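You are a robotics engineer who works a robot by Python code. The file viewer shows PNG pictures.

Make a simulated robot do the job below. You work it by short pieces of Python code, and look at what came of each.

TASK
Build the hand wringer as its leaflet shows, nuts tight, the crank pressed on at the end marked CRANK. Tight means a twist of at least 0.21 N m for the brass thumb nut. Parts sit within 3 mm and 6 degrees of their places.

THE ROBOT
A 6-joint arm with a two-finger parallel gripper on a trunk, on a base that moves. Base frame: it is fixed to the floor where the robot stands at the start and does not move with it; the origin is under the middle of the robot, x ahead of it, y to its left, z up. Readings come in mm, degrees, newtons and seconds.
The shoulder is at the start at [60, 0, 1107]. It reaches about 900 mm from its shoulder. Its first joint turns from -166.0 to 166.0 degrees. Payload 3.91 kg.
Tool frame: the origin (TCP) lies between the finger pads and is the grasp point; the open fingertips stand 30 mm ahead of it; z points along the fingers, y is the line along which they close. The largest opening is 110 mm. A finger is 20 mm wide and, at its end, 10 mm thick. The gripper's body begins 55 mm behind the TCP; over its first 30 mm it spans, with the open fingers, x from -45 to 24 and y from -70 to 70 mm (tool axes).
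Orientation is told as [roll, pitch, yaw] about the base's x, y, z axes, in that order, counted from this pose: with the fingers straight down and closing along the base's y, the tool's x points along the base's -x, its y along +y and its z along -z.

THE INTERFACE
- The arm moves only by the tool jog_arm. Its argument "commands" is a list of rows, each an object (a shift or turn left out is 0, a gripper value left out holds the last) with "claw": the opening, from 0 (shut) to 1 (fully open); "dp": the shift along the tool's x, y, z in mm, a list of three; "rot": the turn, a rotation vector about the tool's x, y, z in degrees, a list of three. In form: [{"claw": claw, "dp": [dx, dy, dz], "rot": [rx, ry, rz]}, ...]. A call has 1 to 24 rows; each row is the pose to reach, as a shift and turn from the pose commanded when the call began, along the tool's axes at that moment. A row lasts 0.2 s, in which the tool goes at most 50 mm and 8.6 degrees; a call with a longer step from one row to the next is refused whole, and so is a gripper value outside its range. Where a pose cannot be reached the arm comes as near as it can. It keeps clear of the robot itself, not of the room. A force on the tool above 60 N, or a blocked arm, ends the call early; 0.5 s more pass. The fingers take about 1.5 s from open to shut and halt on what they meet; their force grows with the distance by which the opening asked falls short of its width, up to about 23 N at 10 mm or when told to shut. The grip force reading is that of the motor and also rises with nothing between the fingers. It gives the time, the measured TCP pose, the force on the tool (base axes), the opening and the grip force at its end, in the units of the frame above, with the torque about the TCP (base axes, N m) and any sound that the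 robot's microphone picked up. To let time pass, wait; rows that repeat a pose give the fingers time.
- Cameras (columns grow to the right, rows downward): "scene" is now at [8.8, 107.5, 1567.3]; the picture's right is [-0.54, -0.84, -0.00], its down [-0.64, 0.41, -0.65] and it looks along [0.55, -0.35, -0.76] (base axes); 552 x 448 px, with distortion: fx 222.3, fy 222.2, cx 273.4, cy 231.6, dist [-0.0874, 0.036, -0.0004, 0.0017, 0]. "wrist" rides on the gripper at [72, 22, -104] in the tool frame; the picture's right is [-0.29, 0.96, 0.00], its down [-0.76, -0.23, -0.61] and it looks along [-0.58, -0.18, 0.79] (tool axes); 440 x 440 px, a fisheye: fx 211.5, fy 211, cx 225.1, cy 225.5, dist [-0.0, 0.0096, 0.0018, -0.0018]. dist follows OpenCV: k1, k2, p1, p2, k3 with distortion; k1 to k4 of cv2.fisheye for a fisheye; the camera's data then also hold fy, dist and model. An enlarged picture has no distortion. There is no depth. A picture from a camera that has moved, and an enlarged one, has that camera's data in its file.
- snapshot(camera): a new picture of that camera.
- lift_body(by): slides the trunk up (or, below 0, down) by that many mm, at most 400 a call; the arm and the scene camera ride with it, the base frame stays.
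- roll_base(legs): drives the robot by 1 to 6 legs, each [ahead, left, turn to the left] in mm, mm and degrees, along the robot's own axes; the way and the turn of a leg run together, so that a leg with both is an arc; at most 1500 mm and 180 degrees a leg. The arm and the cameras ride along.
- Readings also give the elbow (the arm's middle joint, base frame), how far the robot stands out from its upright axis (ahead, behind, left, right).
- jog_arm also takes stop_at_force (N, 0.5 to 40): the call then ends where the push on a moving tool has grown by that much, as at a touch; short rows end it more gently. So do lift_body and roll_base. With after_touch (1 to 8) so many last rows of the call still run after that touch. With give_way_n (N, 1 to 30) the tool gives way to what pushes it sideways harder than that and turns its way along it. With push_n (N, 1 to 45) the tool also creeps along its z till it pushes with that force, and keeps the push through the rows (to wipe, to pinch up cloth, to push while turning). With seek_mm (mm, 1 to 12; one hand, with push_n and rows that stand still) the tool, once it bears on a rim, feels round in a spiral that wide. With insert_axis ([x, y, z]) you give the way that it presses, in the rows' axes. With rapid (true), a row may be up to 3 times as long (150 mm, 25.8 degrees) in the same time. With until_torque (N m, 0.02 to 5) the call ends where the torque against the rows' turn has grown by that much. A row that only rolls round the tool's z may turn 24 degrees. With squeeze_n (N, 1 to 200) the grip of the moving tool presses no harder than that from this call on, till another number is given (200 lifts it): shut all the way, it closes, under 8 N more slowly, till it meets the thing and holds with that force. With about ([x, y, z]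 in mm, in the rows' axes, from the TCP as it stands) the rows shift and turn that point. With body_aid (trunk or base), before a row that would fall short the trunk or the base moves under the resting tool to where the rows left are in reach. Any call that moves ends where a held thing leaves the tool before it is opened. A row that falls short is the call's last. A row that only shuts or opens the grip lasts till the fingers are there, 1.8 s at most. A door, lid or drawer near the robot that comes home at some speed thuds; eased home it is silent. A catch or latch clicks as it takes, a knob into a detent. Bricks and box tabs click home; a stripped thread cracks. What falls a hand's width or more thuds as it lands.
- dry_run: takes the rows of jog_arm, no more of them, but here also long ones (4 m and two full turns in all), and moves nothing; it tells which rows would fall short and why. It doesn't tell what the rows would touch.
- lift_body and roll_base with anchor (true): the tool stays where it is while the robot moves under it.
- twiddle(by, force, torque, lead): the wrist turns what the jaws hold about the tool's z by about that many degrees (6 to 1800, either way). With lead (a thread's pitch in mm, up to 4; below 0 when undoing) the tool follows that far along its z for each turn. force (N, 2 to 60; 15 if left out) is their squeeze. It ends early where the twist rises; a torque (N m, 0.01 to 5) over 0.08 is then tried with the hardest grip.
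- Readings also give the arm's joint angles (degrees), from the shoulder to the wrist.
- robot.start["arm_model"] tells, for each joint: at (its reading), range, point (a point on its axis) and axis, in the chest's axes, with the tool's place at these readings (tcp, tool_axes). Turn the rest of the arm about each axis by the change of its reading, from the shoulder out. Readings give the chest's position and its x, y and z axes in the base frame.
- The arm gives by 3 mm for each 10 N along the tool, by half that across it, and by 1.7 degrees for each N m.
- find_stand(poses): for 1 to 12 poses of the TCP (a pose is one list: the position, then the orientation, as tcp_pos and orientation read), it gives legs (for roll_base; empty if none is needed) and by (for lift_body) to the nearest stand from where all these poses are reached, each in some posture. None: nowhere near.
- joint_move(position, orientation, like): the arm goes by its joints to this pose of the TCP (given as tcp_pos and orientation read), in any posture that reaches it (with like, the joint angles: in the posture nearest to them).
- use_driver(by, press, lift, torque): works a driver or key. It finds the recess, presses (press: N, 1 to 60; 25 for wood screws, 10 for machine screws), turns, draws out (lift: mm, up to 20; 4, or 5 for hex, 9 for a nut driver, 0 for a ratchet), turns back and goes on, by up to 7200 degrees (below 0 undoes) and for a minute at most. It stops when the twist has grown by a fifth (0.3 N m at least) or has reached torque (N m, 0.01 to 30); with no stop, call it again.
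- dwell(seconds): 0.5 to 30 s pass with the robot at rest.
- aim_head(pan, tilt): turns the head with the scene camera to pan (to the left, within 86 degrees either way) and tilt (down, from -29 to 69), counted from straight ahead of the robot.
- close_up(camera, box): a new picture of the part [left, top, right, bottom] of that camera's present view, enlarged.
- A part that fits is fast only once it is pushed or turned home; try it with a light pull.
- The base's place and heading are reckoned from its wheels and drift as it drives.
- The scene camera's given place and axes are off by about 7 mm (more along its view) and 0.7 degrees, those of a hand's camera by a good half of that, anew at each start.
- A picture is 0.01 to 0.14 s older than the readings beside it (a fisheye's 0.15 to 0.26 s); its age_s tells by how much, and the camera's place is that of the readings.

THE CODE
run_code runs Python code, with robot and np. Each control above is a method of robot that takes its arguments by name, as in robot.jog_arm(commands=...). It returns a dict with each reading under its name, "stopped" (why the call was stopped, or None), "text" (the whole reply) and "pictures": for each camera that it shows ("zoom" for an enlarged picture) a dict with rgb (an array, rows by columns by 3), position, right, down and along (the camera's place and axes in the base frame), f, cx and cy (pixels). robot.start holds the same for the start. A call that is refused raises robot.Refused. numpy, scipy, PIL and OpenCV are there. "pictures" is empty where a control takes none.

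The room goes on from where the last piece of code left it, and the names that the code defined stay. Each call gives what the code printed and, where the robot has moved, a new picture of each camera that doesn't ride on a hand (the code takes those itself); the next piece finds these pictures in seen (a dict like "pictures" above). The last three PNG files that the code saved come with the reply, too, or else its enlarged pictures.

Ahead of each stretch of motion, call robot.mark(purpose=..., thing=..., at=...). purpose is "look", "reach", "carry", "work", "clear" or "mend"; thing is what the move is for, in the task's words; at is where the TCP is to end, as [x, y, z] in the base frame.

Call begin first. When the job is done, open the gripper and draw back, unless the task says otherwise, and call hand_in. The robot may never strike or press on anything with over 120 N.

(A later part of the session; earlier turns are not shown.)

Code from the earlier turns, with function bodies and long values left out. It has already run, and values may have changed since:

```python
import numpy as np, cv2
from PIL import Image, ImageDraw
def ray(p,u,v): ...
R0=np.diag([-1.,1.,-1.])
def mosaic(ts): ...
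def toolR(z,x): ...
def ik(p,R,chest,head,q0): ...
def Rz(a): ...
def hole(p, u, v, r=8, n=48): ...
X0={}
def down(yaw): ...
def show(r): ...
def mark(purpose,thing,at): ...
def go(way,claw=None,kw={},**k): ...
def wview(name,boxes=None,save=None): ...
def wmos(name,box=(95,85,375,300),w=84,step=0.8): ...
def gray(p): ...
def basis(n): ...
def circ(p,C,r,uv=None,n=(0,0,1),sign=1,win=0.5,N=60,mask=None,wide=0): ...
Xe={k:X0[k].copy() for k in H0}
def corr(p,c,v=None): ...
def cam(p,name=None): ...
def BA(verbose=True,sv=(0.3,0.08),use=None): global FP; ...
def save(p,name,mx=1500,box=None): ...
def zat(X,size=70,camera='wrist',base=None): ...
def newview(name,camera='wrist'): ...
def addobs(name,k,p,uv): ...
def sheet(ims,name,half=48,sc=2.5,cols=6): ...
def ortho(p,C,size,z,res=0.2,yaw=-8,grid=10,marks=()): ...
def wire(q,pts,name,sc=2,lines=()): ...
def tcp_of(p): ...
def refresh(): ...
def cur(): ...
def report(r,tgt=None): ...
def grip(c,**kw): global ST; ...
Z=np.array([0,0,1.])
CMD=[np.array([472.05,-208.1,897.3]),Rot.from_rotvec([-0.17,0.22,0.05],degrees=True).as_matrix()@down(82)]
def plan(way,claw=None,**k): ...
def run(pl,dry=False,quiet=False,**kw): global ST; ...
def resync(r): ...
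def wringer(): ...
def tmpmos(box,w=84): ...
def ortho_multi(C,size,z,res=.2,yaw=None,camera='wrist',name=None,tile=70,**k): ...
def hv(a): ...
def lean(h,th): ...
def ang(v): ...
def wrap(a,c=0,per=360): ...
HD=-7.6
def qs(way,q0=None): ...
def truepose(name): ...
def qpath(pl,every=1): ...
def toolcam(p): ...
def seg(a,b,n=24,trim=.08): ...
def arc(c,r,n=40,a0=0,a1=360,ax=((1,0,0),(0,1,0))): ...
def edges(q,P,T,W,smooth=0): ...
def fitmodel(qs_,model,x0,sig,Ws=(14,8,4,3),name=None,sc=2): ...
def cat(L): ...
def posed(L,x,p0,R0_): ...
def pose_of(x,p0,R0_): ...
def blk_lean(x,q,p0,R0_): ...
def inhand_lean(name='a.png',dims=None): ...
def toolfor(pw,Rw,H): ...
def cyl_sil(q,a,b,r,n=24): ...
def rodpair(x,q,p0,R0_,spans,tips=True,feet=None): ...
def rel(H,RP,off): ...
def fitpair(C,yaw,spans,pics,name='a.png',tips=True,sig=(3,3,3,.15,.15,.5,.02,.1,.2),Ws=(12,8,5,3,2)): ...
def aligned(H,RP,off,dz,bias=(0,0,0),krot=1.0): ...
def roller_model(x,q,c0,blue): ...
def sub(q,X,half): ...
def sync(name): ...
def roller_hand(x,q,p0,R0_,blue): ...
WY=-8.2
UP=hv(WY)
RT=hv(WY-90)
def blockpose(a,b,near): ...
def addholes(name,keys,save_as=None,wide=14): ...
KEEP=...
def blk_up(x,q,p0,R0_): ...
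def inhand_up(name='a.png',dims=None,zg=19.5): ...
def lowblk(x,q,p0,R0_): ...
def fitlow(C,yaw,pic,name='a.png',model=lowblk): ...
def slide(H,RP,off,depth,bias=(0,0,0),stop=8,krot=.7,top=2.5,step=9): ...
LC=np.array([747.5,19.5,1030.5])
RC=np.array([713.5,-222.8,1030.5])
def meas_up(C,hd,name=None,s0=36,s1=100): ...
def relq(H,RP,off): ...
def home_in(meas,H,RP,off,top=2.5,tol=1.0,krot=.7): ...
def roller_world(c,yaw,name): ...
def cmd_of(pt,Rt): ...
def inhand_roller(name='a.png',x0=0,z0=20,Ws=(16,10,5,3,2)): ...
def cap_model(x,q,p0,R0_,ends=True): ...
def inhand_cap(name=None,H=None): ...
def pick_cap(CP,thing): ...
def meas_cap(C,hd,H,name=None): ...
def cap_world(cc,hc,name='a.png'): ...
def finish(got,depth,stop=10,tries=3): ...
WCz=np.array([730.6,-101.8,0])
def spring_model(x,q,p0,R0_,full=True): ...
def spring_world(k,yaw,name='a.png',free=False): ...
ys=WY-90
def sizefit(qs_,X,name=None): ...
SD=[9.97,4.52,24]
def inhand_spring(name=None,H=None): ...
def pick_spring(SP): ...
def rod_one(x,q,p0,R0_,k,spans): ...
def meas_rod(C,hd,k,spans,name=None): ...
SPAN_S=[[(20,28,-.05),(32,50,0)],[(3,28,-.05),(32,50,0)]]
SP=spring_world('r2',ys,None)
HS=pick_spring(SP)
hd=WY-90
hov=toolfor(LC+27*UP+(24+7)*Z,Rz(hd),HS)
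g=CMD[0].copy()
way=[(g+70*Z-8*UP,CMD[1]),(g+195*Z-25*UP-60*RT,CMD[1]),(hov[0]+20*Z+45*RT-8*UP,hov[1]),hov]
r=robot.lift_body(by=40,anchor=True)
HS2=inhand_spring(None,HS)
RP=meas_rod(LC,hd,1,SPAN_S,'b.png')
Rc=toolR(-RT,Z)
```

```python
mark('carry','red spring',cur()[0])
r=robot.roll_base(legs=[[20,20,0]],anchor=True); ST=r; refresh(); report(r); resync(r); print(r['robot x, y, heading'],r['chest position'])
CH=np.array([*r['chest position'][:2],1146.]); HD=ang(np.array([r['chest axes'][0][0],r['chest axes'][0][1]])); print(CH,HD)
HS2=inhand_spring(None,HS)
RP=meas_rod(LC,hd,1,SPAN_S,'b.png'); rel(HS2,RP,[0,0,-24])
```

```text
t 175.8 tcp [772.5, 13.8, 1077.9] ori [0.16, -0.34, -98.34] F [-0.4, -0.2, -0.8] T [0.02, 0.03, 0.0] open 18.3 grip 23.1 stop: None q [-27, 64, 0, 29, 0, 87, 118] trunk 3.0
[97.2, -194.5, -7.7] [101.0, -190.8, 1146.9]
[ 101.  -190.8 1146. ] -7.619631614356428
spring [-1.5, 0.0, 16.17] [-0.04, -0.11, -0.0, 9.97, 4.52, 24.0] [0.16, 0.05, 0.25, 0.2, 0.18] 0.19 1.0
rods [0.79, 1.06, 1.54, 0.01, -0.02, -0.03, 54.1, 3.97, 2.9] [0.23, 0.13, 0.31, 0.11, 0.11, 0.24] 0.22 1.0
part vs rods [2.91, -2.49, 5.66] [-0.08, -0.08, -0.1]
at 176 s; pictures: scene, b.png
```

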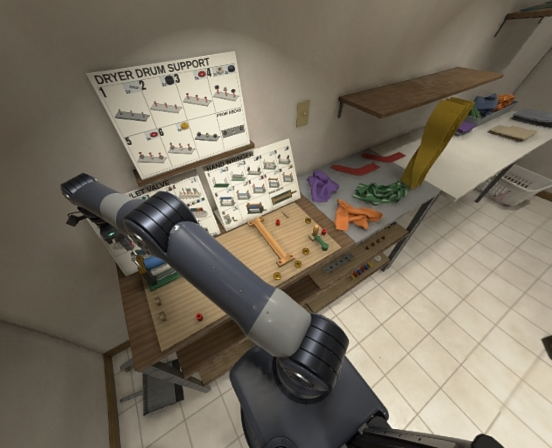

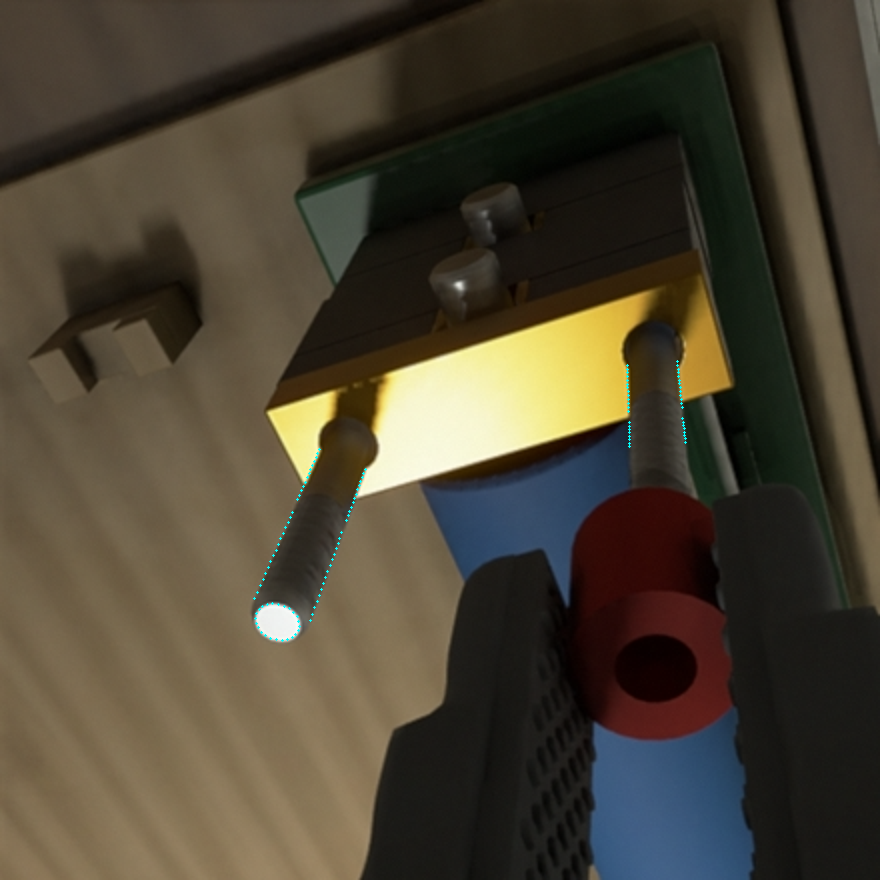

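```python
def meas_spring(C,k,name=None):
    H=inhand_spring(None,HS); RP=meas_rod(C,hd,k,SPAN_S,name); rel(H,RP,[0,0,-24]); return H,RP
def seek(push=8,w=2,axis=None,n=1):
    global ST
    p0=cur()[0]; kw={} if axis is None else {'insert_axis':[float(a) for a in axis]}
    r=robot.jog_arm(commands=[{'dp':[0,0,0]}]*n,push_n=push,seek_mm=w,**kw); ST=r; refresh(); report(r); resync(r); d=cur()[0]-p0; print('moved',d); return -d[2]
mark('carry','red spring',CMD[0]-61*Z+[3,3,0])
HS2,RP=home_in(lambda:meas_spring(LC,1),HS2,RP,[0,0,-24],tol=1.2,top=3,krot=0)
got=slide(HS2,RP,[0,0,-24],55.5,krot=0,top=2,stop=6,step=6)
```

```text
spring [-1.47, 0.01, 16.12] [-0.04, -0.06, -0.0, 9.97, 4.52, 24.0] [0.16, 0.05, 0.25, 0.2, 0.17] 0.18 1.0
rods [-0.97, 0.96, 1.81, -0.01, -0.01, -0.05, 54.1, 3.97, 2.9] [0.23, 0.13, 0.32, 0.11, 0.11, 0.24] 0.21 1.0
part vs rods [1.01, -0.72, 5.7] [-0.13, -0.07, -0.06]
spring [-1.47, 0.0, 16.13] [-0.05, -0.07, -0.0, 9.97, 4.52, 24.0] [0.16, 0.05, 0.25, 0.2, 0.18] 0.17 1.0
rods [-0.55, -0.33, -0.55, -0.03, 0.0, -0.01, 54.1, 3.97, 2.9] [0.25, 0.15, 0.32, 0.11, 0.11, 0.24] 0.21 1.0
part vs rods [-0.18, 0.83, 3.4] [-0.22, -0.08, -0.08]
t 181.4 tcp [775.2, 18.5, 1015.2] ori [-0.07, -0.31, -98.34] err [0.0, 1.0, 6.5] [0.06, 0.22, -0.01] F [-0.5, -1.1, 0.8] T [0.01, 0.02, -0.01] open 17.9 grip 22.4 stop: stopped in row 17: the force on the tool changed by as much as was asked; the commanded pose now lies on the row's line, as far along as the tool got q [-27, 68, 0, 32, 0, 80, 118] trunk 3.0
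   > stopped in row 17: the force on the tool changed by as much as was asked; the commanded pose now lies on the row's line, as far along as the tool got
depth reached 54.8 of 55.5
at 181 s; pictures: scene, 785_zoom.png, 789_zoom.png, 791_zoom.png
```

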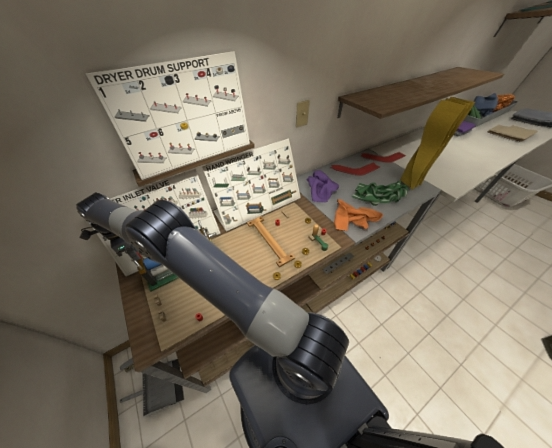

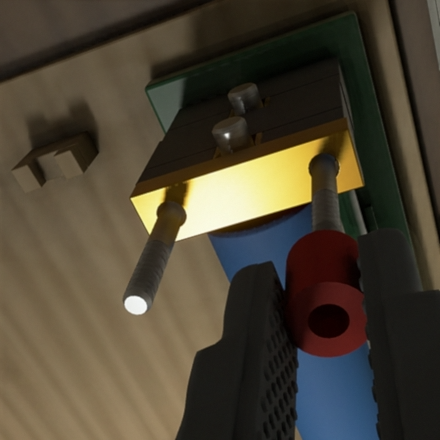

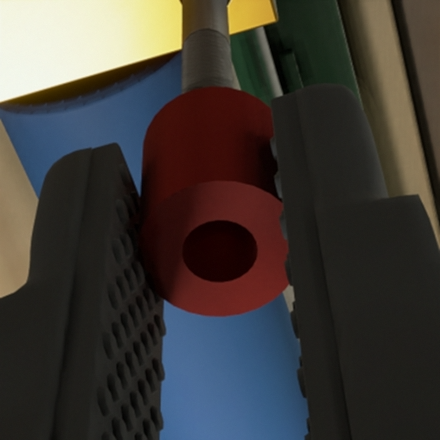

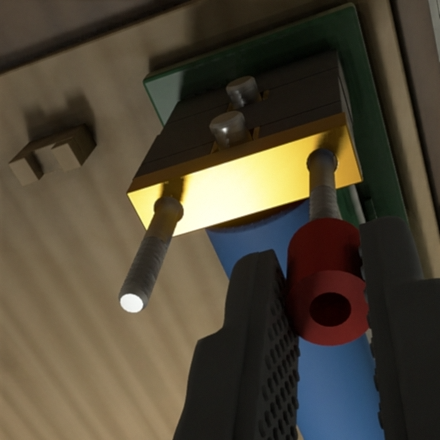

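```python
def peek(name='b.png',s=560):
    b=robot.snapshot(camera='wrist')['pictures']['wrist']; Image.fromarray(b['rgb']).resize((s,s),Image.LANCZOS).save(name)
def fetch_spring(k,C,side,via_out,via_back):
    global HS
    p,R=CMD
    mark('clear','red spring',p+62*Z)
    run([(p+.5*Z,R,0.31)],quiet=True); p=CMD[0].copy()
    gs=Xe[k]+17*Z
    mark('reach','red spring',gs)
    way=[(p+72*Z,R)]+[(np.array(v,float),down(ys)) for v in via_out]+[(gs+100*Z,down(ys)),(gs+34*Z,down(ys))]
    n=len(way); go(way,claw=0.31,rad=[18]+[70]*(n-3)+[50],vmax=[26]+[45]*(n-2)+[22])
    SP=spring_world(k,ys,None)
    HS=pick_spring(SP)
    hov=toolfor(C+side*27*UP+(24+6)*Z,Rz(hd),HS)
    mark('carry','red spring',hov[0]-61*Z)
    g=CMD[0].copy(); u=(g-hov[0])*[1,1,0]; u/=np.linalg.norm(u)
    way=[(g+80*Z,CMD[1])]+[(np.array(v,float),hov[1]) for v in via_back]+[(hov[0]+18*Z+25*u,hov[1]),hov]
    n=len(way); go(way,vmax=[30]+[45]*(n-2)+[9],rad=[45]+[70]*(n-3)+[20])
    return meas_spring(C,side,'b.png')
HS2,RP=fetch_spring('r1',LC,-1,[[640,-10,1080]],[[590,-25,1080]])
```

```text
t 185.1 tcp [495.4, -52.6, 937.4] ori [0.07, -0.14, -98.26] err [0.2, -1.4, 0.9] [-0.14, -0.05, -0.06] F [-0.5, 0.4, -0.1] T [-0.03, 0.02, 0.01] open 33.7 grip 0.0 stop: None q [-31, 40, 0, 107, 0, 32, 122] trunk 3.0
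spring [1.04, -0.29, -2.27, 0.03, -0.0, -0.0, 9.96, 4.52, 24.0] 0.19 1.0
t 187.5 tcp [494.1, -49.1, 897.9] ori [0.13, 0.15, -98.31] err [-1.0, -1.4, -1.5] [-0.01, -0.17, -0.17] F [-2.9, -1.1, 5.3] T [-0.11, 0.1, -0.04] open 17.8 grip 23.3 stop: None q [-32, 47, 0, 107, 0, 26, 122] trunk 3.0
spring [-1.92, 0.06, 13.82] [-0.23, 1.63, 0.0, 9.97, 4.52, 24.02] [0.17, 0.06, 0.25, 0.22, 0.18] 0.2 1.0
t 191.2 tcp [721.2, 23.1, 1074.9] ori [0.41, -1.68, -98.32] err [0.2, -2.5, 0.6] [-0.07, -0.16, -0.11] F [0.3, 0.5, 0.1] T [0.01, -0.01, -0.02] open 17.8 grip 23.3 stop: None q [-30, 55, 0, 46, -2, 79, 121] trunk 3.0
spring [-2.0, -0.01, 13.98] [-0.18, -0.04, -0.0, 9.97, 4.52, 24.0] [0.17, 0.05, 0.24, 0.2, 0.17] 0.18 1.0
rods [1.3, 0.95, 0.23, 0.06, 0.02, 0.03, 54.1, 3.99, 2.88] [0.15, 0.09, 0.34, 0.1, 0.12, 0.25] 0.23 1.0
part vs rods [1.28, -0.4, 6.28] [-0.06, -0.1, -0.15]
at 191 s; pictures: scene, c.png, b.png
```

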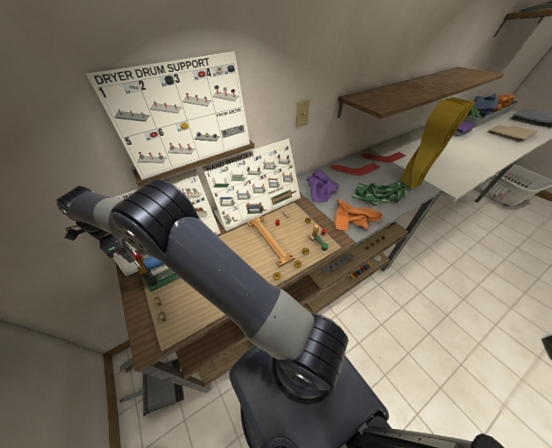

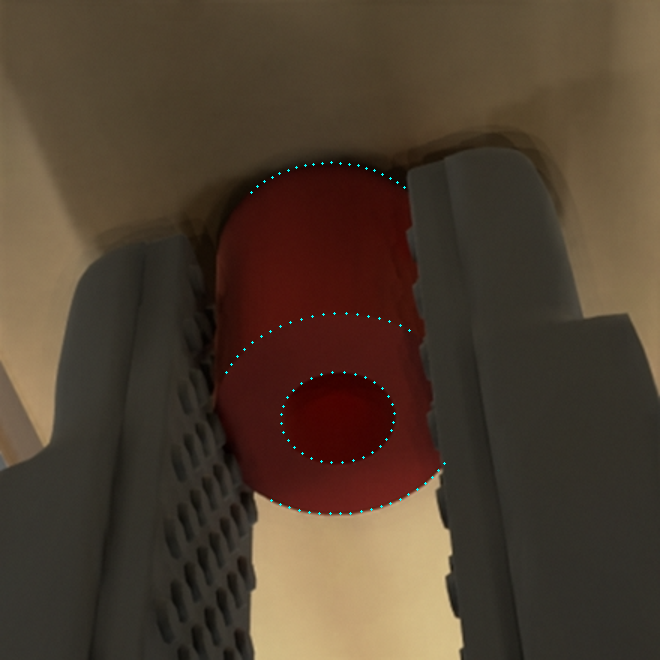

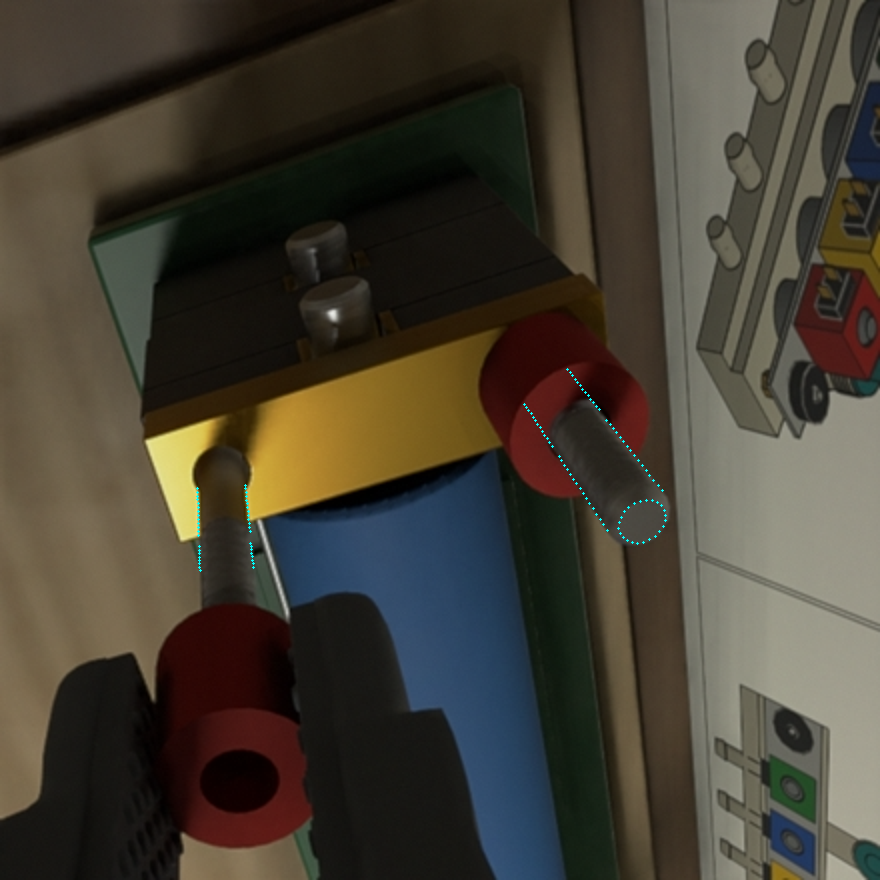

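```python
def place_spring(HS2,RP,C,side):
    HS2,RP=home_in(lambda:meas_spring(C,side),HS2,RP,[0,0,-24],tol=1.4,top=3,krot=0)
    got=slide(HS2,RP,[0,0,-24],55.5,krot=0,top=2,stop=6,step=6)
    return got
got=place_spring(HS2,RP,LC,-1); peek()
```

```text
t 195.9 tcp [721.1, 25.8, 1013.2] ori [0.39, -1.68, -98.23] err [-0.3, -1.2, 5.7] [-0.07, -0.15, -0.03] F [-0.9, -0.2, 1.6] T [-0.02, 0.0, 0.0] open 17.8 grip 23.3 stop: stopped in row 19: the force on the tool changed by as much as was asked; the commanded pose now lies on the row's line, as far along as the tool got q [-30, 60, 0, 49, -2, 72, 121] trunk 3.0
   > stopped in row 19: the force on the tool changed by as much as was asked; the commanded pose now lies on the row's line, as far along as the tool got
depth reached 55.4 of 55.5
at 196 s; pictures: scene, b.png
```

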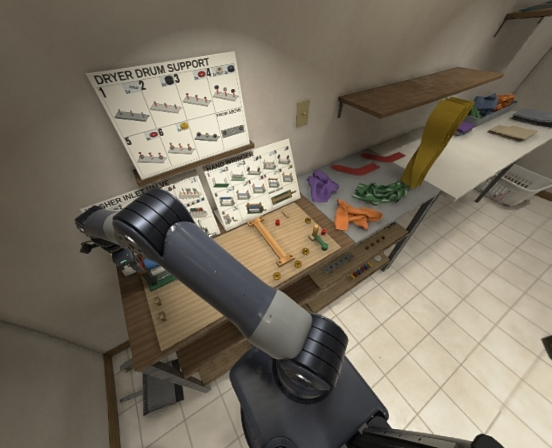

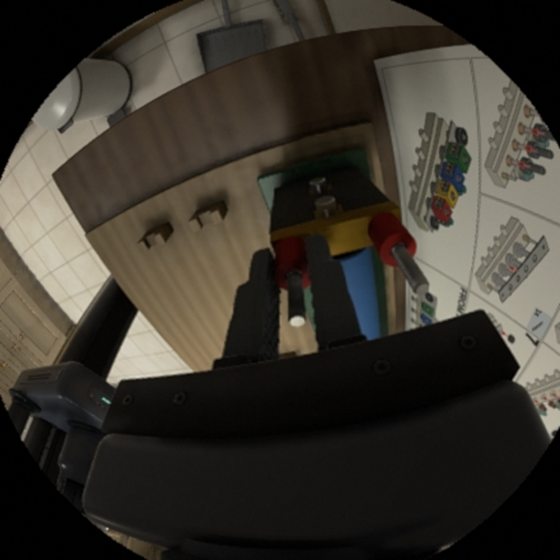

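```python
def spring_world(k,yaw,name='a.png',free=False):
    t,R=cur(); p0=R.T@(Xe[k]-t); R0_=R.T@Rz(yaw); p=zat(Xe[k]-8*Z,70); q=toolcam(p)
    c,_,_=circ(q,p0,4.5,n=R0_[:,2],wide=45); o,d=ray(q,*c); p0=o+d*((p0-o)@R0_[:,2])/(d@R0_[:,2])
    x,sd,e,fr=fitmodel(q,lambda x,q:spring_model(x,q,p0,R0_),[0]*6+[9.86,4.47,24],[2,2,1.2,.1,.1,.01,.04,.2,.01],Ws=(8,5,3,2),name=name,sc=1.5)
    print('spring',x.round(2).tolist(),round(e,2),round(fr,2)); return pose_of(x,p0,R0_)
SPAN_S=[[(20,28,-.05),(32,50,0)],[(3,28,-.05)]]
HS2,RP=fetch_spring('r3',RC,1,[[660,-260,1085]],[[690,-380,1085]])
```

```text
t 201.2 tcp [650.2, -534.9, 934.3] ori [0.22, 0.15, -98.28] err [-0.8, -0.0, -2.1] [0.12, -0.24, -0.08] F [-0.2, 0.2, -0.1] T [0.01, 0.0, 0.02] open 33.7 grip 0.1 stop: None q [27, 64, 0, 55, 0, 60, 64] trunk 3.0
spring [-0.13, 0.04, 0.21, 0.03, -0.0, 0.0, 9.86, 4.48, 24.0] 0.02 1.0
t 203.0 tcp [652.7, -533.8, 903.5] ori [-0.26, -0.23, -98.1] err [0.2, 0.8, -1.3] [-0.07, 0.07, 0.02] F [0.5, 0.1, -0.4] T [0.02, 0.0, 0.0] open 18.9 grip 22.8 stop: None q [26, 68, 0, 54, 0, 58, 64] trunk 3.0
spring [-1.65, 0.01, 18.52] [-0.2, 0.34, 0.0, 9.97, 4.53, 23.99] [0.16, 0.05, 0.26, 0.2, 0.17] 0.18 1.0
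t 206.9 tcp [739.5, -223.9, 1078.3] ori [0.07, -0.2, -98.15] err [-0.9, 1.0, -0.7] [0.15, 0.11, 0.05] F [-0.1, -0.1, 0.1] T [-0.01, 0.01, -0.01] open 18.5 grip 22.8 stop: None q [-5, 51, 0, 54, 0, 75, 96] trunk 3.0
spring [-1.73, -0.04, 18.64] [-0.11, 0.06, 0.0, 9.97, 4.52, 24.0] [0.17, 0.05, 0.26, 0.2, 0.18] 0.17 1.0
rods [-0.25, -1.11, 0.14, -0.0, -0.01, -0.03, 54.1, 3.98, 2.9] [0.24, 0.14, 0.33, 0.11, 0.12, 0.24] 0.2 1.0
part vs rods [-0.62, -0.2, 5.05] [-0.24, 0.2, 0.09]
at 207 s; pictures: scene, c.png, b.png
```

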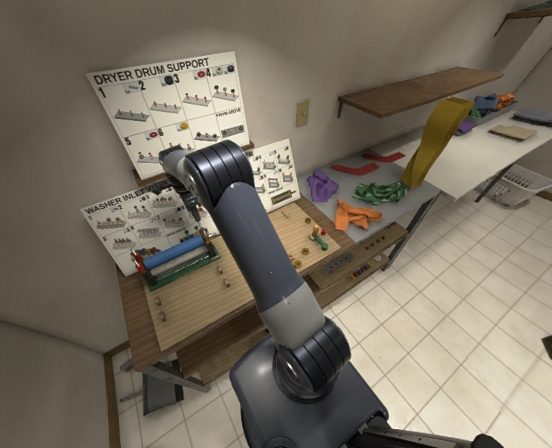

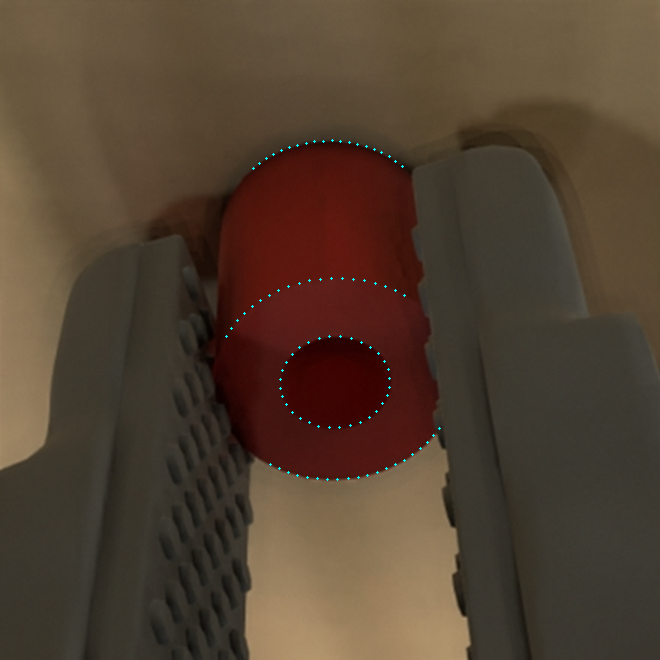

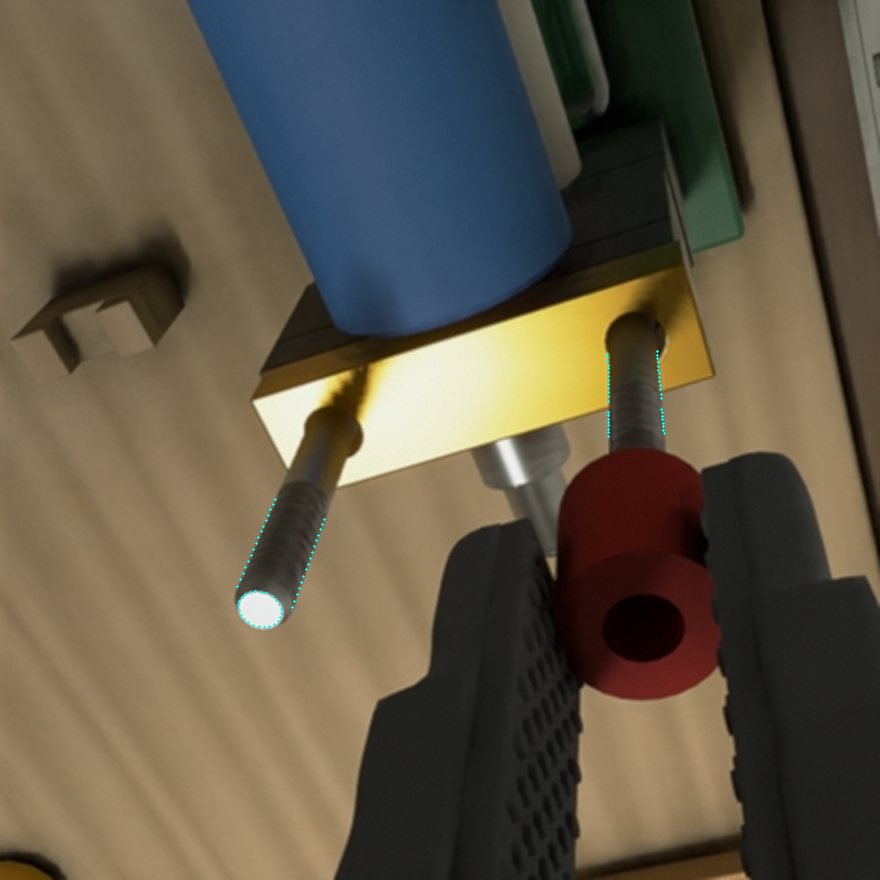

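```python
got=place_spring(HS2,RP,RC,1); peek('a.png')
if got>53:
    HS2,RP=fetch_spring('r4',RC,-1,[[620,-400,1080]],[[560,-470,1080]])
```

```text
t 210.3 tcp [739.8, -225.5, 1036.9] ori [0.07, -0.32, -98.16] err [-0.8, 0.2, 23.4] [0.04, 0.13, 0.03] F [3.1, 1.5, -1.9] T [0.04, -0.03, -0.03] open 17.8 grip 23.6 stop: stopped in row 14: the force on the tool changed by as much as was asked; the commanded pose now lies on the row's line, as far along as the tool got q [-5, 53, 0, 57, 0, 70, 96] trunk 3.0
   > stopped in row 14: the force on the tool changed by as much as was asked; the commanded pose now lies on the row's line, as far along as the tool got
depth reached 36.4 of 55.5
at 210 s; pictures: scene, a.png
```

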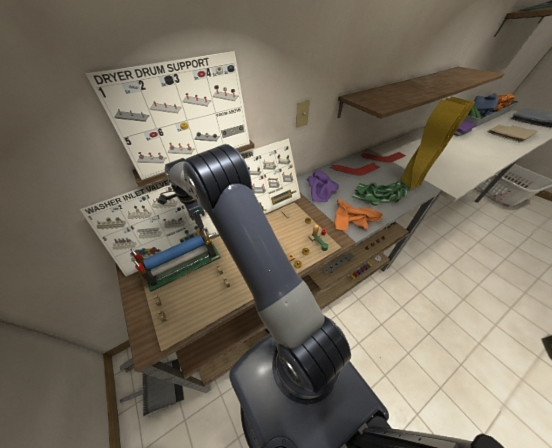

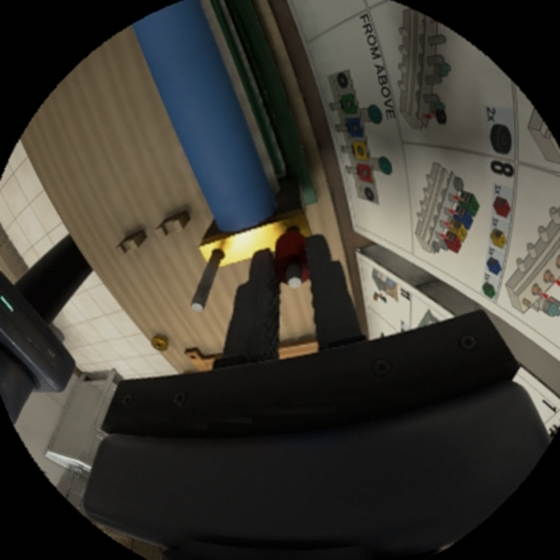

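```python
t,R=cur(); q=toolcam(zat(t+R@(HS2[0]+[0,0,6]),80))
P,T=spring_model(np.r_[np.zeros(6),SD],q,*HS2,False); wire(q,P,'a.png',sc=1.6)
```

```text
at 210 s; pictures: a.png
```

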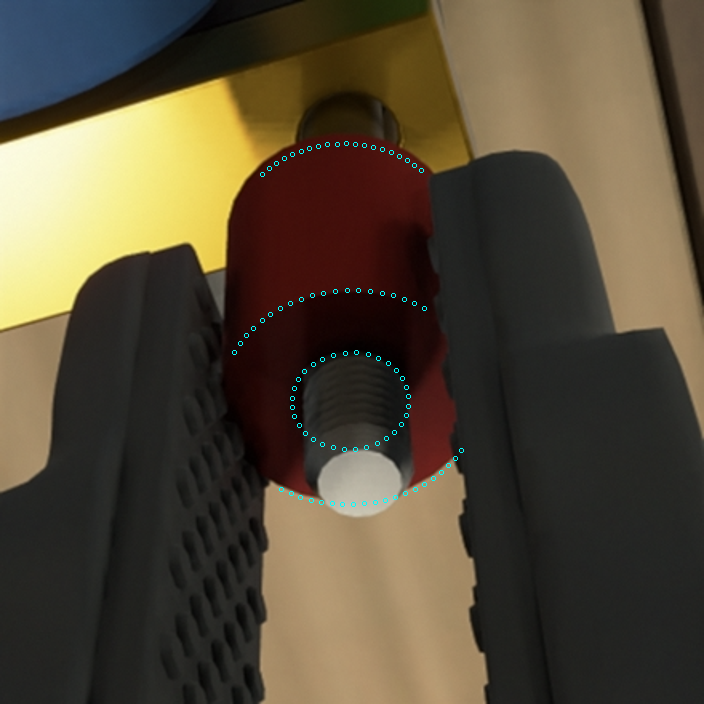

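```python
p,R=CMD; z0=cur()[0][2]; d=np.array([0.7,0.35,0])
run([(p+d-z*Z,R,None) for z in (0.5,3,7,11,15,18,21,24)],stop_at_force=8); got+=z0-cur()[0][2]; print(got); peek('a.png')
if got>53:
    HS2,RP=fetch_spring('r4',RC,-1,[[620,-400,1080]],[[560,-470,1080]])
```

```text
t 212.8 tcp [741.4, -225.5, 1017.6] ori [0.06, -0.18, -98.13] err [0.8, -0.4, 4.1] [0.13, -0.01, 0.04] F [0.3, 0.7, 0.3] T [-0.02, 0.02, 0.02] open 17.8 grip 23.2 stop: stopped in row 8: the force on the tool changed by as much as was asked; the commanded pose now lies on the row's line, as far along as the tool got q [-5, 55, 0, 57, 0, 68, 96] trunk 3.0
   > stopped in row 8: the force on the tool changed by as much as was asked; the commanded pose now lies on the row's line, as far along as the tool got
55.669008972058506
t 217.8 tcp [475.8, -648.7, 935.9] ori [0.0, -0.18, -98.25] err [-0.5, 0.4, -0.6] [-0.18, 0.02, -0.05] F [-0.3, -0.4, 0.0] T [0.01, 0.0, 0.01] open 33.8 grip 0.2 stop: None q [47, 58, 0, 68, 0, 54, 44] trunk 3.0
spring [-0.33, 0.09, 0.65, 0.01, -0.02, -0.0, 9.87, 4.47, 24.0] 0.01 1.0
t 219.6 tcp [477.3, -647.4, 903.0] ori [0.07, 0.42, -98.14] err [-0.4, 1.1, -0.8] [0.24, -0.09, 0.01] F [0.1, -0.6, 0.2] T [-0.01, 0.01, 0.01] open 18.0 grip 22.8 stop: None q [47, 62, 0, 67, 0, 51, 43] trunk 3.0
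spring [-2.59, -0.04, 18.3] [-0.07, -0.39, -0.0, 9.97, 4.52, 23.99] [0.17, 0.05, 0.26, 0.2, 0.18] 0.03 1.0
t 224.3 tcp [688.1, -217.6, 1076.2] ori [0.19, 0.29, -98.18] err [0.9, -1.1, -2.7] [-0.11, -0.11, 0.02] F [0.6, 0.4, 0.0] T [0.0, 0.01, 0.03] open 18.0 grip 22.6 stop: None q [-6, 43, 0, 68, 0, 68, 96] trunk 3.0
spring [-2.66, -0.03, 18.34] [0.02, -0.0, -0.0, 9.97, 4.52, 24.0] [0.16, 0.05, 0.26, 0.2, 0.18] 0.13 1.0
rods [1.09, 0.41, -0.83, 0.04, -0.0, 0.07, 54.1, 3.98, 2.88] [0.15, 0.08, 0.36, 0.11, 0.12, 0.25] 0.27 1.0
part vs rods [-0.07, 0.81, 4.15] [0.1, -0.09, -0.05]
at 224 s; pictures: scene, a.png, c.png, b.png
```

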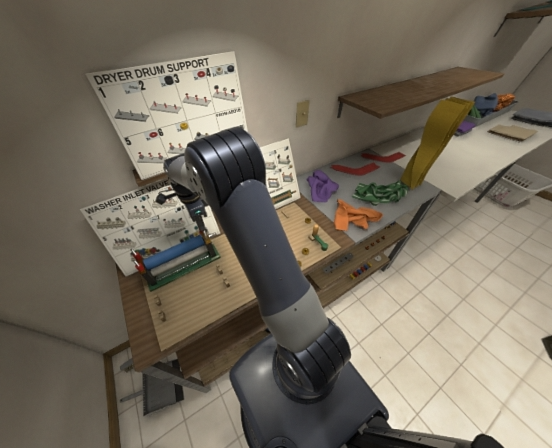

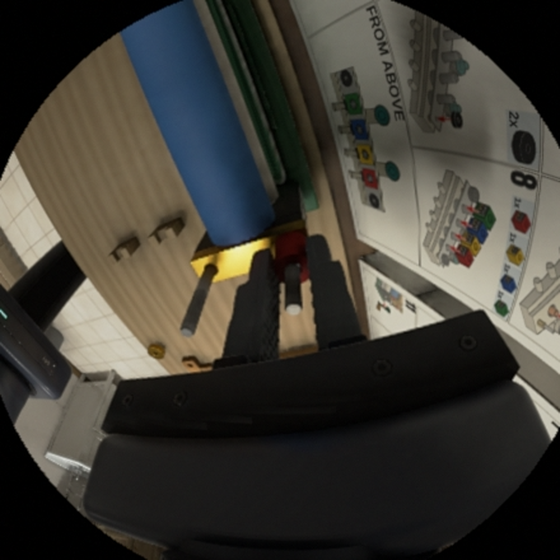

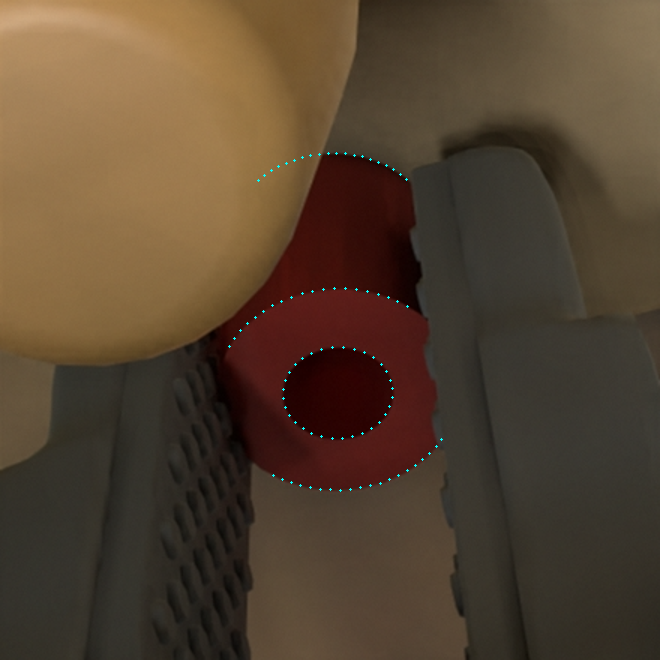

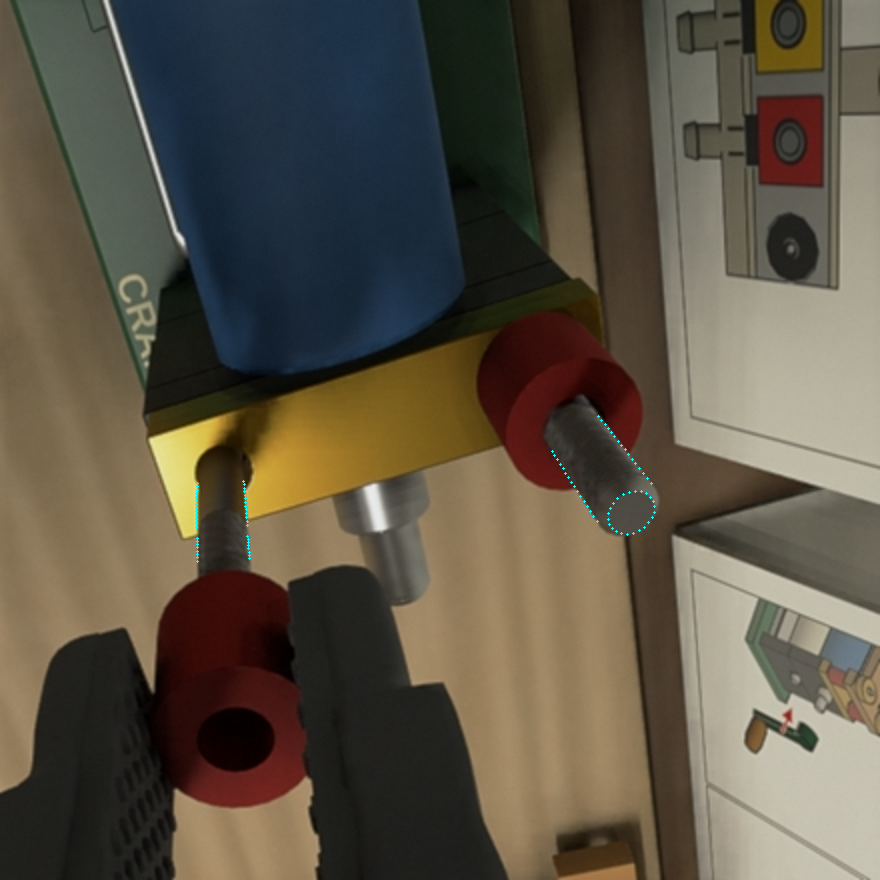

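```python
def place_spring(HS2,RP,C,side):
    HS2,RP=home_in(lambda:meas_spring(C,side),HS2,RP,[0,0,-24],tol=1.4,top=3,krot=0)
    return slide(HS2,RP,[0,0,-24],55.5,krot=0,top=2,stop=8,step=6)
got=place_spring(HS2,RP,RC,-1); peek('a.png')
p=zat(Xe['nB'],80,'scene'); wire(cam(p),[Xe[k] for k in ('nA','nB','nC','barB')]+[X0['hub'],X0['handle']],'b.png',sc=1.5)
```

```text
t 228.8 tcp [687.3, -216.4, 1017.8] ori [0.05, 0.29, -98.14] err [1.1, -0.0, 3.6] [-0.1, 0.03, 0.06] F [-1.0, 1.6, -0.2] T [0.02, -0.01, -0.03] open 17.8 grip 23.3 stop: stopped in row 18: the force on the tool changed by as much as was asked; the commanded pose now lies on the row's line, as far along as the tool got q [-6, 48, 0, 72, 0, 61, 96] trunk 3.0
   > stopped in row 18: the force on the tool changed by as much as was asked; the commanded pose now lies on the row's line, as far along as the tool got
depth reached 54.2 of 55.5
at 229 s; pictures: scene, a.png, b.png
```

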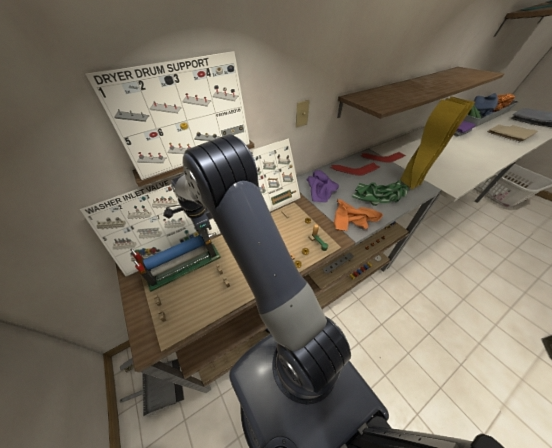

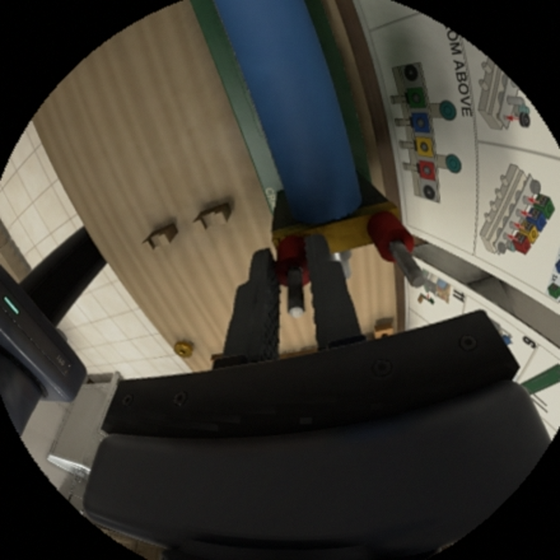

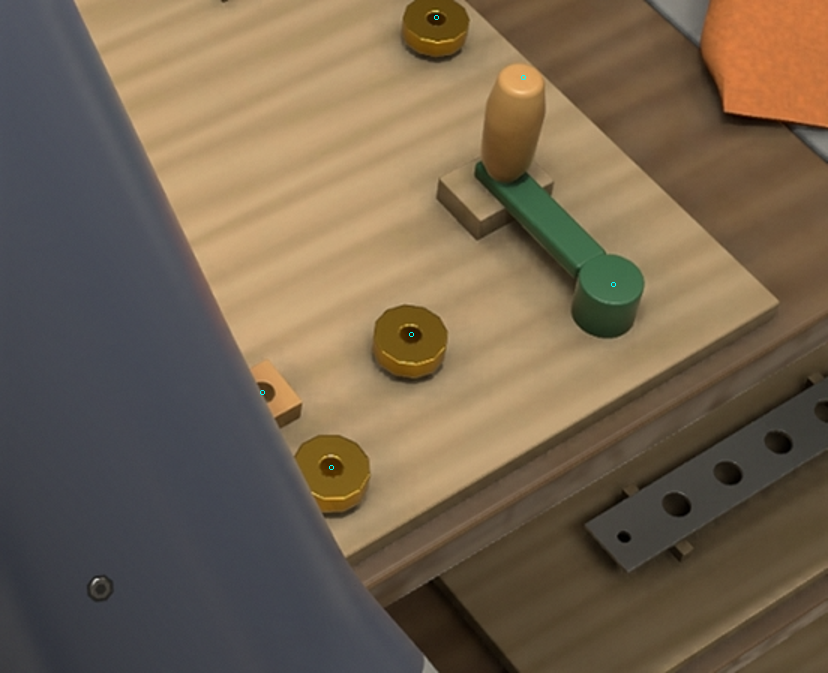

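```python
p,R=CMD
mark('clear','red spring',p+62*Z)
run([(p+.5*Z,R,0.31)],quiet=True); p=CMD[0].copy()
bn=(Xe['barA']+Xe['barB'])/2; bf=(Xe['barC']+Xe['barD'])/2; bc=(bn+bf)/2; ax=(bf-bn)/np.linalg.norm(bf-bn)
Rbar=np.array([ax,np.cross(Z,ax)/np.linalg.norm(np.cross(Z,ax)),np.zeros(3)]).T; Rbar[:,2]=np.cross(Rbar[:,0],Rbar[:,1]); print(bc,ang(ax),np.degrees(np.arcsin(ax[2])))
Hbar=(np.array([-15,0,19.5]),R0.T)
gb=toolfor(bc,Rbar,Hbar)
mark('reach','wooden bar',gb[0])
way=[(p+72*Z,R),(p+70*Z+110*RT-35*UP,down(-62)),(gb[0]+105*Z-15*RT,Rz(-8)@gb[1]),(gb[0]+36*Z,gb[1])]
r=go(way,claw=0.46,claw_span=(.3,1),rad=[18,60,45],vmax=[26,42,42,22],wmax=8.2)
b=newview('W24'); Image.fromarray(b['rgb']).resize((880,880),Image.LANCZOS).save('b.png')
addholes('W24',['barA','barB','nC','nD','nB'],wide=25)
p=zat(bn,100); wire(cam(p),[Xe['barA'],Xe['barB']],'a.png')
```

```text
[ 600.  -444.8  878.4] -8.134127241286873 2.2921104079190346
t 234.0 tcp [583.3, -443.1, 934.6] ori [-0.03, -2.32, -8.56] err [-1.0, -0.5, 1.3] [-0.03, -0.03, -0.42] F [0.4, 0.1, 0.2] T [0.0, 0.02, 0.0] open 50.9 grip 0.1 stop: None q [22, 51, 0, 84, 1, 43, -22] trunk 3.0
barA [5.0, -2.0] r5.32 e0.19; barB [2.0, -1.0] r5.23 e0.19; nC [0.0, -2.0] r4.85 e0.26; nD out; nB [1.0, 1.0] r4.67 e0.29
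at 234 s; pictures: scene, b.png, a.png
```

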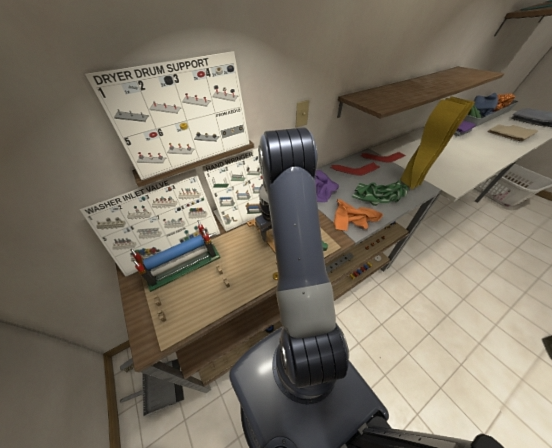

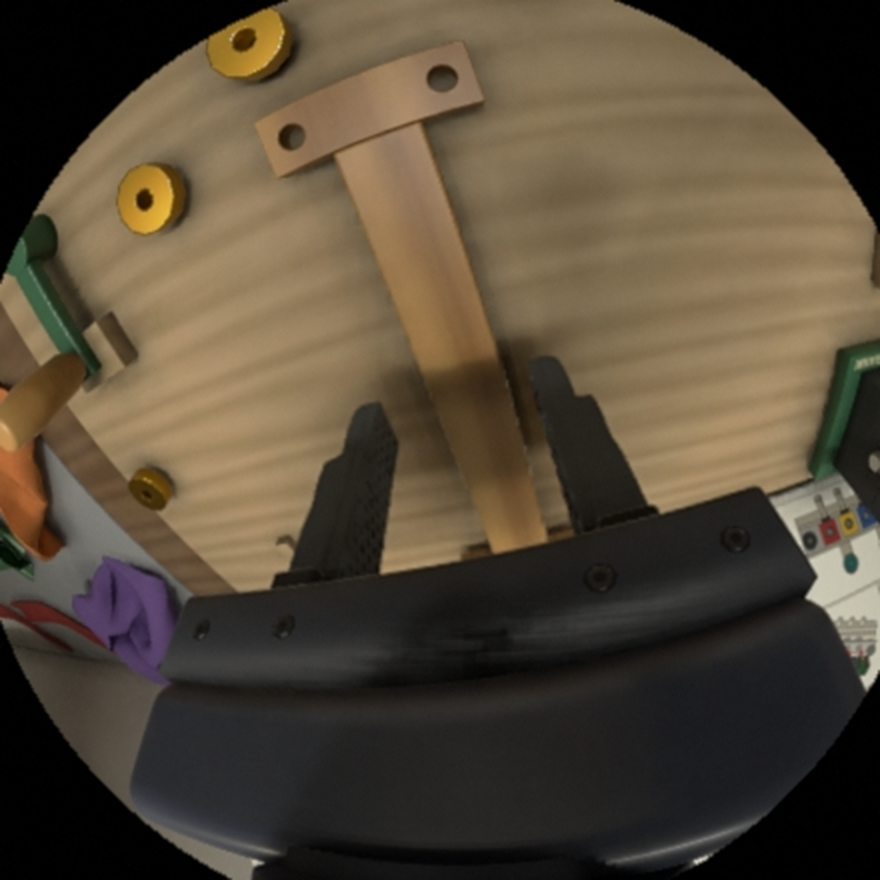

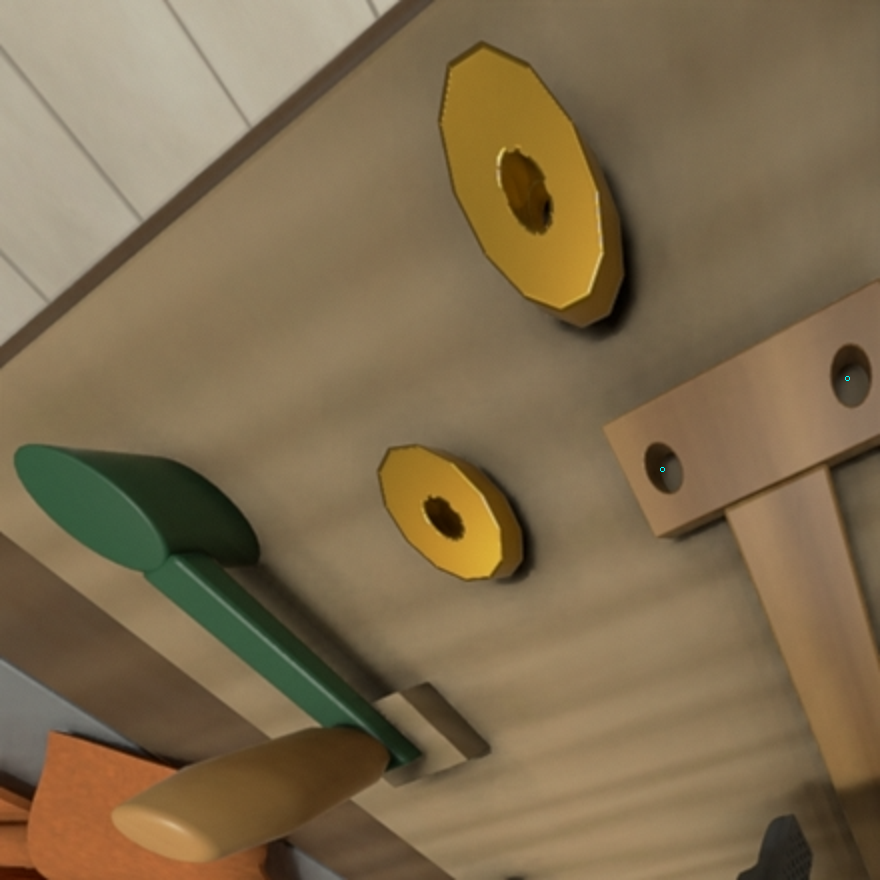

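```python
KEEP['W24']={'crank':p,'hub':zat(X0['hub'],50),'handle':zat(X0['handle']-25*Z,70)}
BL=121.95
def bar_model(x,q,p0,R0_,xmax=-35):
    wb,wc,lc,rh=x[6:10]
    E=[arc((-BL,27.05,0),rh),arc((-BL,-27.05,0),rh),seg((-BL+wc+3,wb,0),(xmax,wb,0),50,0),seg((-BL+wc+3,-wb,0),(xmax,-wb,0),50,0),
       seg((-BL-wc,-lc,0),(-BL-wc,lc,0),30),seg((-BL-wc,lc,0),(-BL+wc,lc,0),10),seg((-BL-wc,-lc,0),(-BL+wc,-lc,0),10)]
    if xmax<0: E+=[seg((10,-wb,0),(45,-wb,0),20,0),seg((25,wb,0),(45,wb,0),12,0)]
    return posed(E,x,p0,R0_)
def fit_bar(p0,R0_,dims,sig,name='a.png',Ws=(14,9,5,3,2)):
    t,R=cur(); pics=[zat(t+R@(p0+R0_@np.array(v,float)),s) for v,s in (((-BL,27,0),56),((-BL,-27,0),56),((-70,0,0),100),((15,0,0),100))]
    x,sd,e,fr=fitmodel([toolcam(p) for p in pics],lambda x,q:bar_model(x,q,p0,R0_),[0]*6+list(dims),sig,Ws=Ws,name=name)
    print('bar',pose_of(x,p0,R0_)[0].round(2).tolist(),x[3:].round(2).tolist(),sd[:6].round(2).tolist(),round(e,2),round(fr,2)); return pose_of(x,p0,R0_),x[6:]
t,R=cur()
BP,BDm=fit_bar(R.T@(bc-t),R.T@Rbar,[15,11,38,5.2],[2,2,2,.1,.1,.4,2,1.5,1,.2])
```

```text
bar [-14.6, 1.67, 56.63] [-0.1, 0.03, 0.06, 15.97, 11.57, 37.58, 5.21] [0.05, 0.05, 0.27, 0.09, 0.09, 0.02] 0.27 1.0
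at 234 s; pictures: a.png
```

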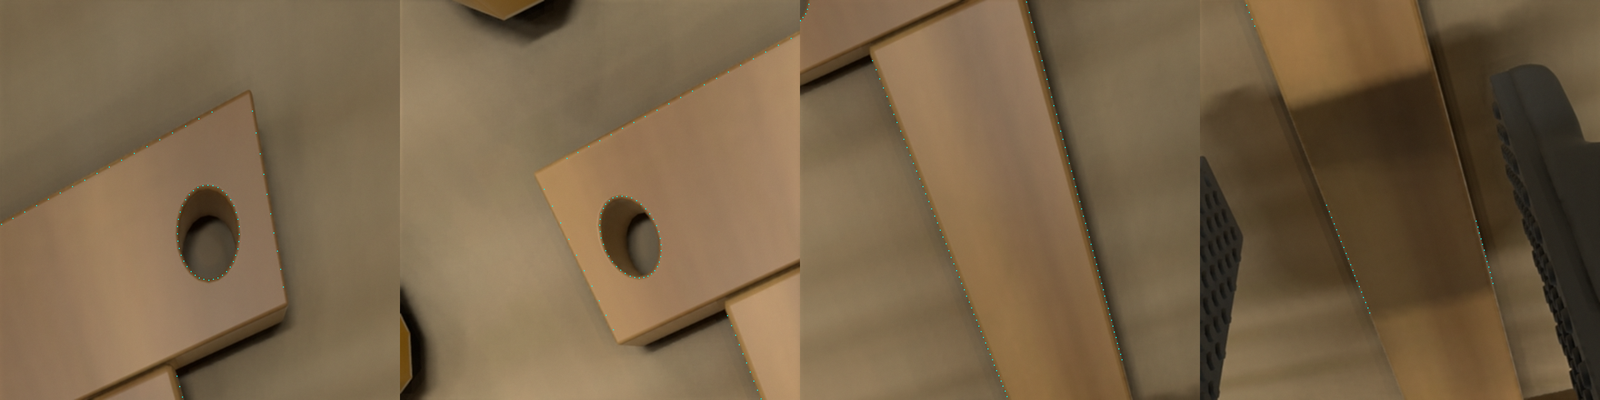

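```python
def bar_model(x,q,p0,R0_):
    wb,wc,lc,rh,hb=x[6:11]
    E=[arc((-BL,27.05,0),rh),arc((-BL,-27.05,0),rh),seg((-BL+wc+3,wb,hb),(-35,wb,hb),50,0),seg((-BL+wc+3,-wb,hb),(-35,-wb,hb),50,0),
       seg((-BL-wc,-lc,0),(-BL-wc,lc,0),30),seg((-BL-wc,lc,0),(-BL+wc,lc,0),10),seg((-BL-wc,-lc,0),(-BL+wc,-lc,0),10)]
    return posed(E,x,p0,R0_)
def fit_bar(p0,R0_,dims,sig,name='a.png',Ws=(14,9,5,3,2)):
    t,R=cur(); pics=[zat(t+R@(p0+R0_@np.array(v,float)),s) for v,s in (((-BL,27,0),56),((-BL,-27,0),56),((-70,0,0),110))]
    x,sd,e,fr=fitmodel([toolcam(p) for p in pics],lambda x,q:bar_model(x,q,p0,R0_),[0]*6+list(dims),sig,Ws=Ws,name=name)
    print('bar',pose_of(x,p0,R0_)[0].round(2).tolist(),x[3:].round(2).tolist(),sd[:6].round(2).tolist(),round(e,2),round(fr,2)); return pose_of(x,p0,R0_),x[6:]
BP,BDm=fit_bar(*BP,[15.8,11.57,37.58,5.21,1],[1,1,1,.1,.1,.4,1,.1,.1,.1,3],name=None,Ws=(5,3,2))
tg=cmd_of(*toolfor(*BP,Hbar))
mark('reach','wooden bar',tg[0])
pl=plan([tg],vmax=14); pl.append((*tg,0.0)); r=run(pl)
assert 27<r['opening']<34 and not r['stopped']
HBar,_=fit_bar(*Hbar,BDm,[2,1,2,.4,.4,.5,.05,.05,.05,.05,.05])
```

```text
bar [-14.65, 1.35, 56.49] [-0.02, 0.02, -0.09, 16.17, 11.58, 37.64, 5.25, -2.35] [0.04, 0.09, 0.25, 0.09, 0.1, 0.04] 0.15 1.0
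t 235.8 tcp [583.2, -442.7, 896.1] ori [-0.24, -2.4, -8.08] err [-2.5, -1.2, -0.3] [-0.17, -0.16, -0.35] F [-0.7, -0.1, 0.9] T [0.02, 0.05, -0.02] open 31.5 grip 22.9 stop: None q [22, 56, 0, 83, 1, 38, -23] trunk 3.0
bar [-15.06, 0.04, 18.09] [-0.08, -0.03, 0.04, 16.25, 11.59, 37.63, 5.28, -2.34] [0.04, 0.08, 0.44, 0.12, 0.21, 0.04] 0.13 1.0
at 236 s; pictures: scene, a.png
```

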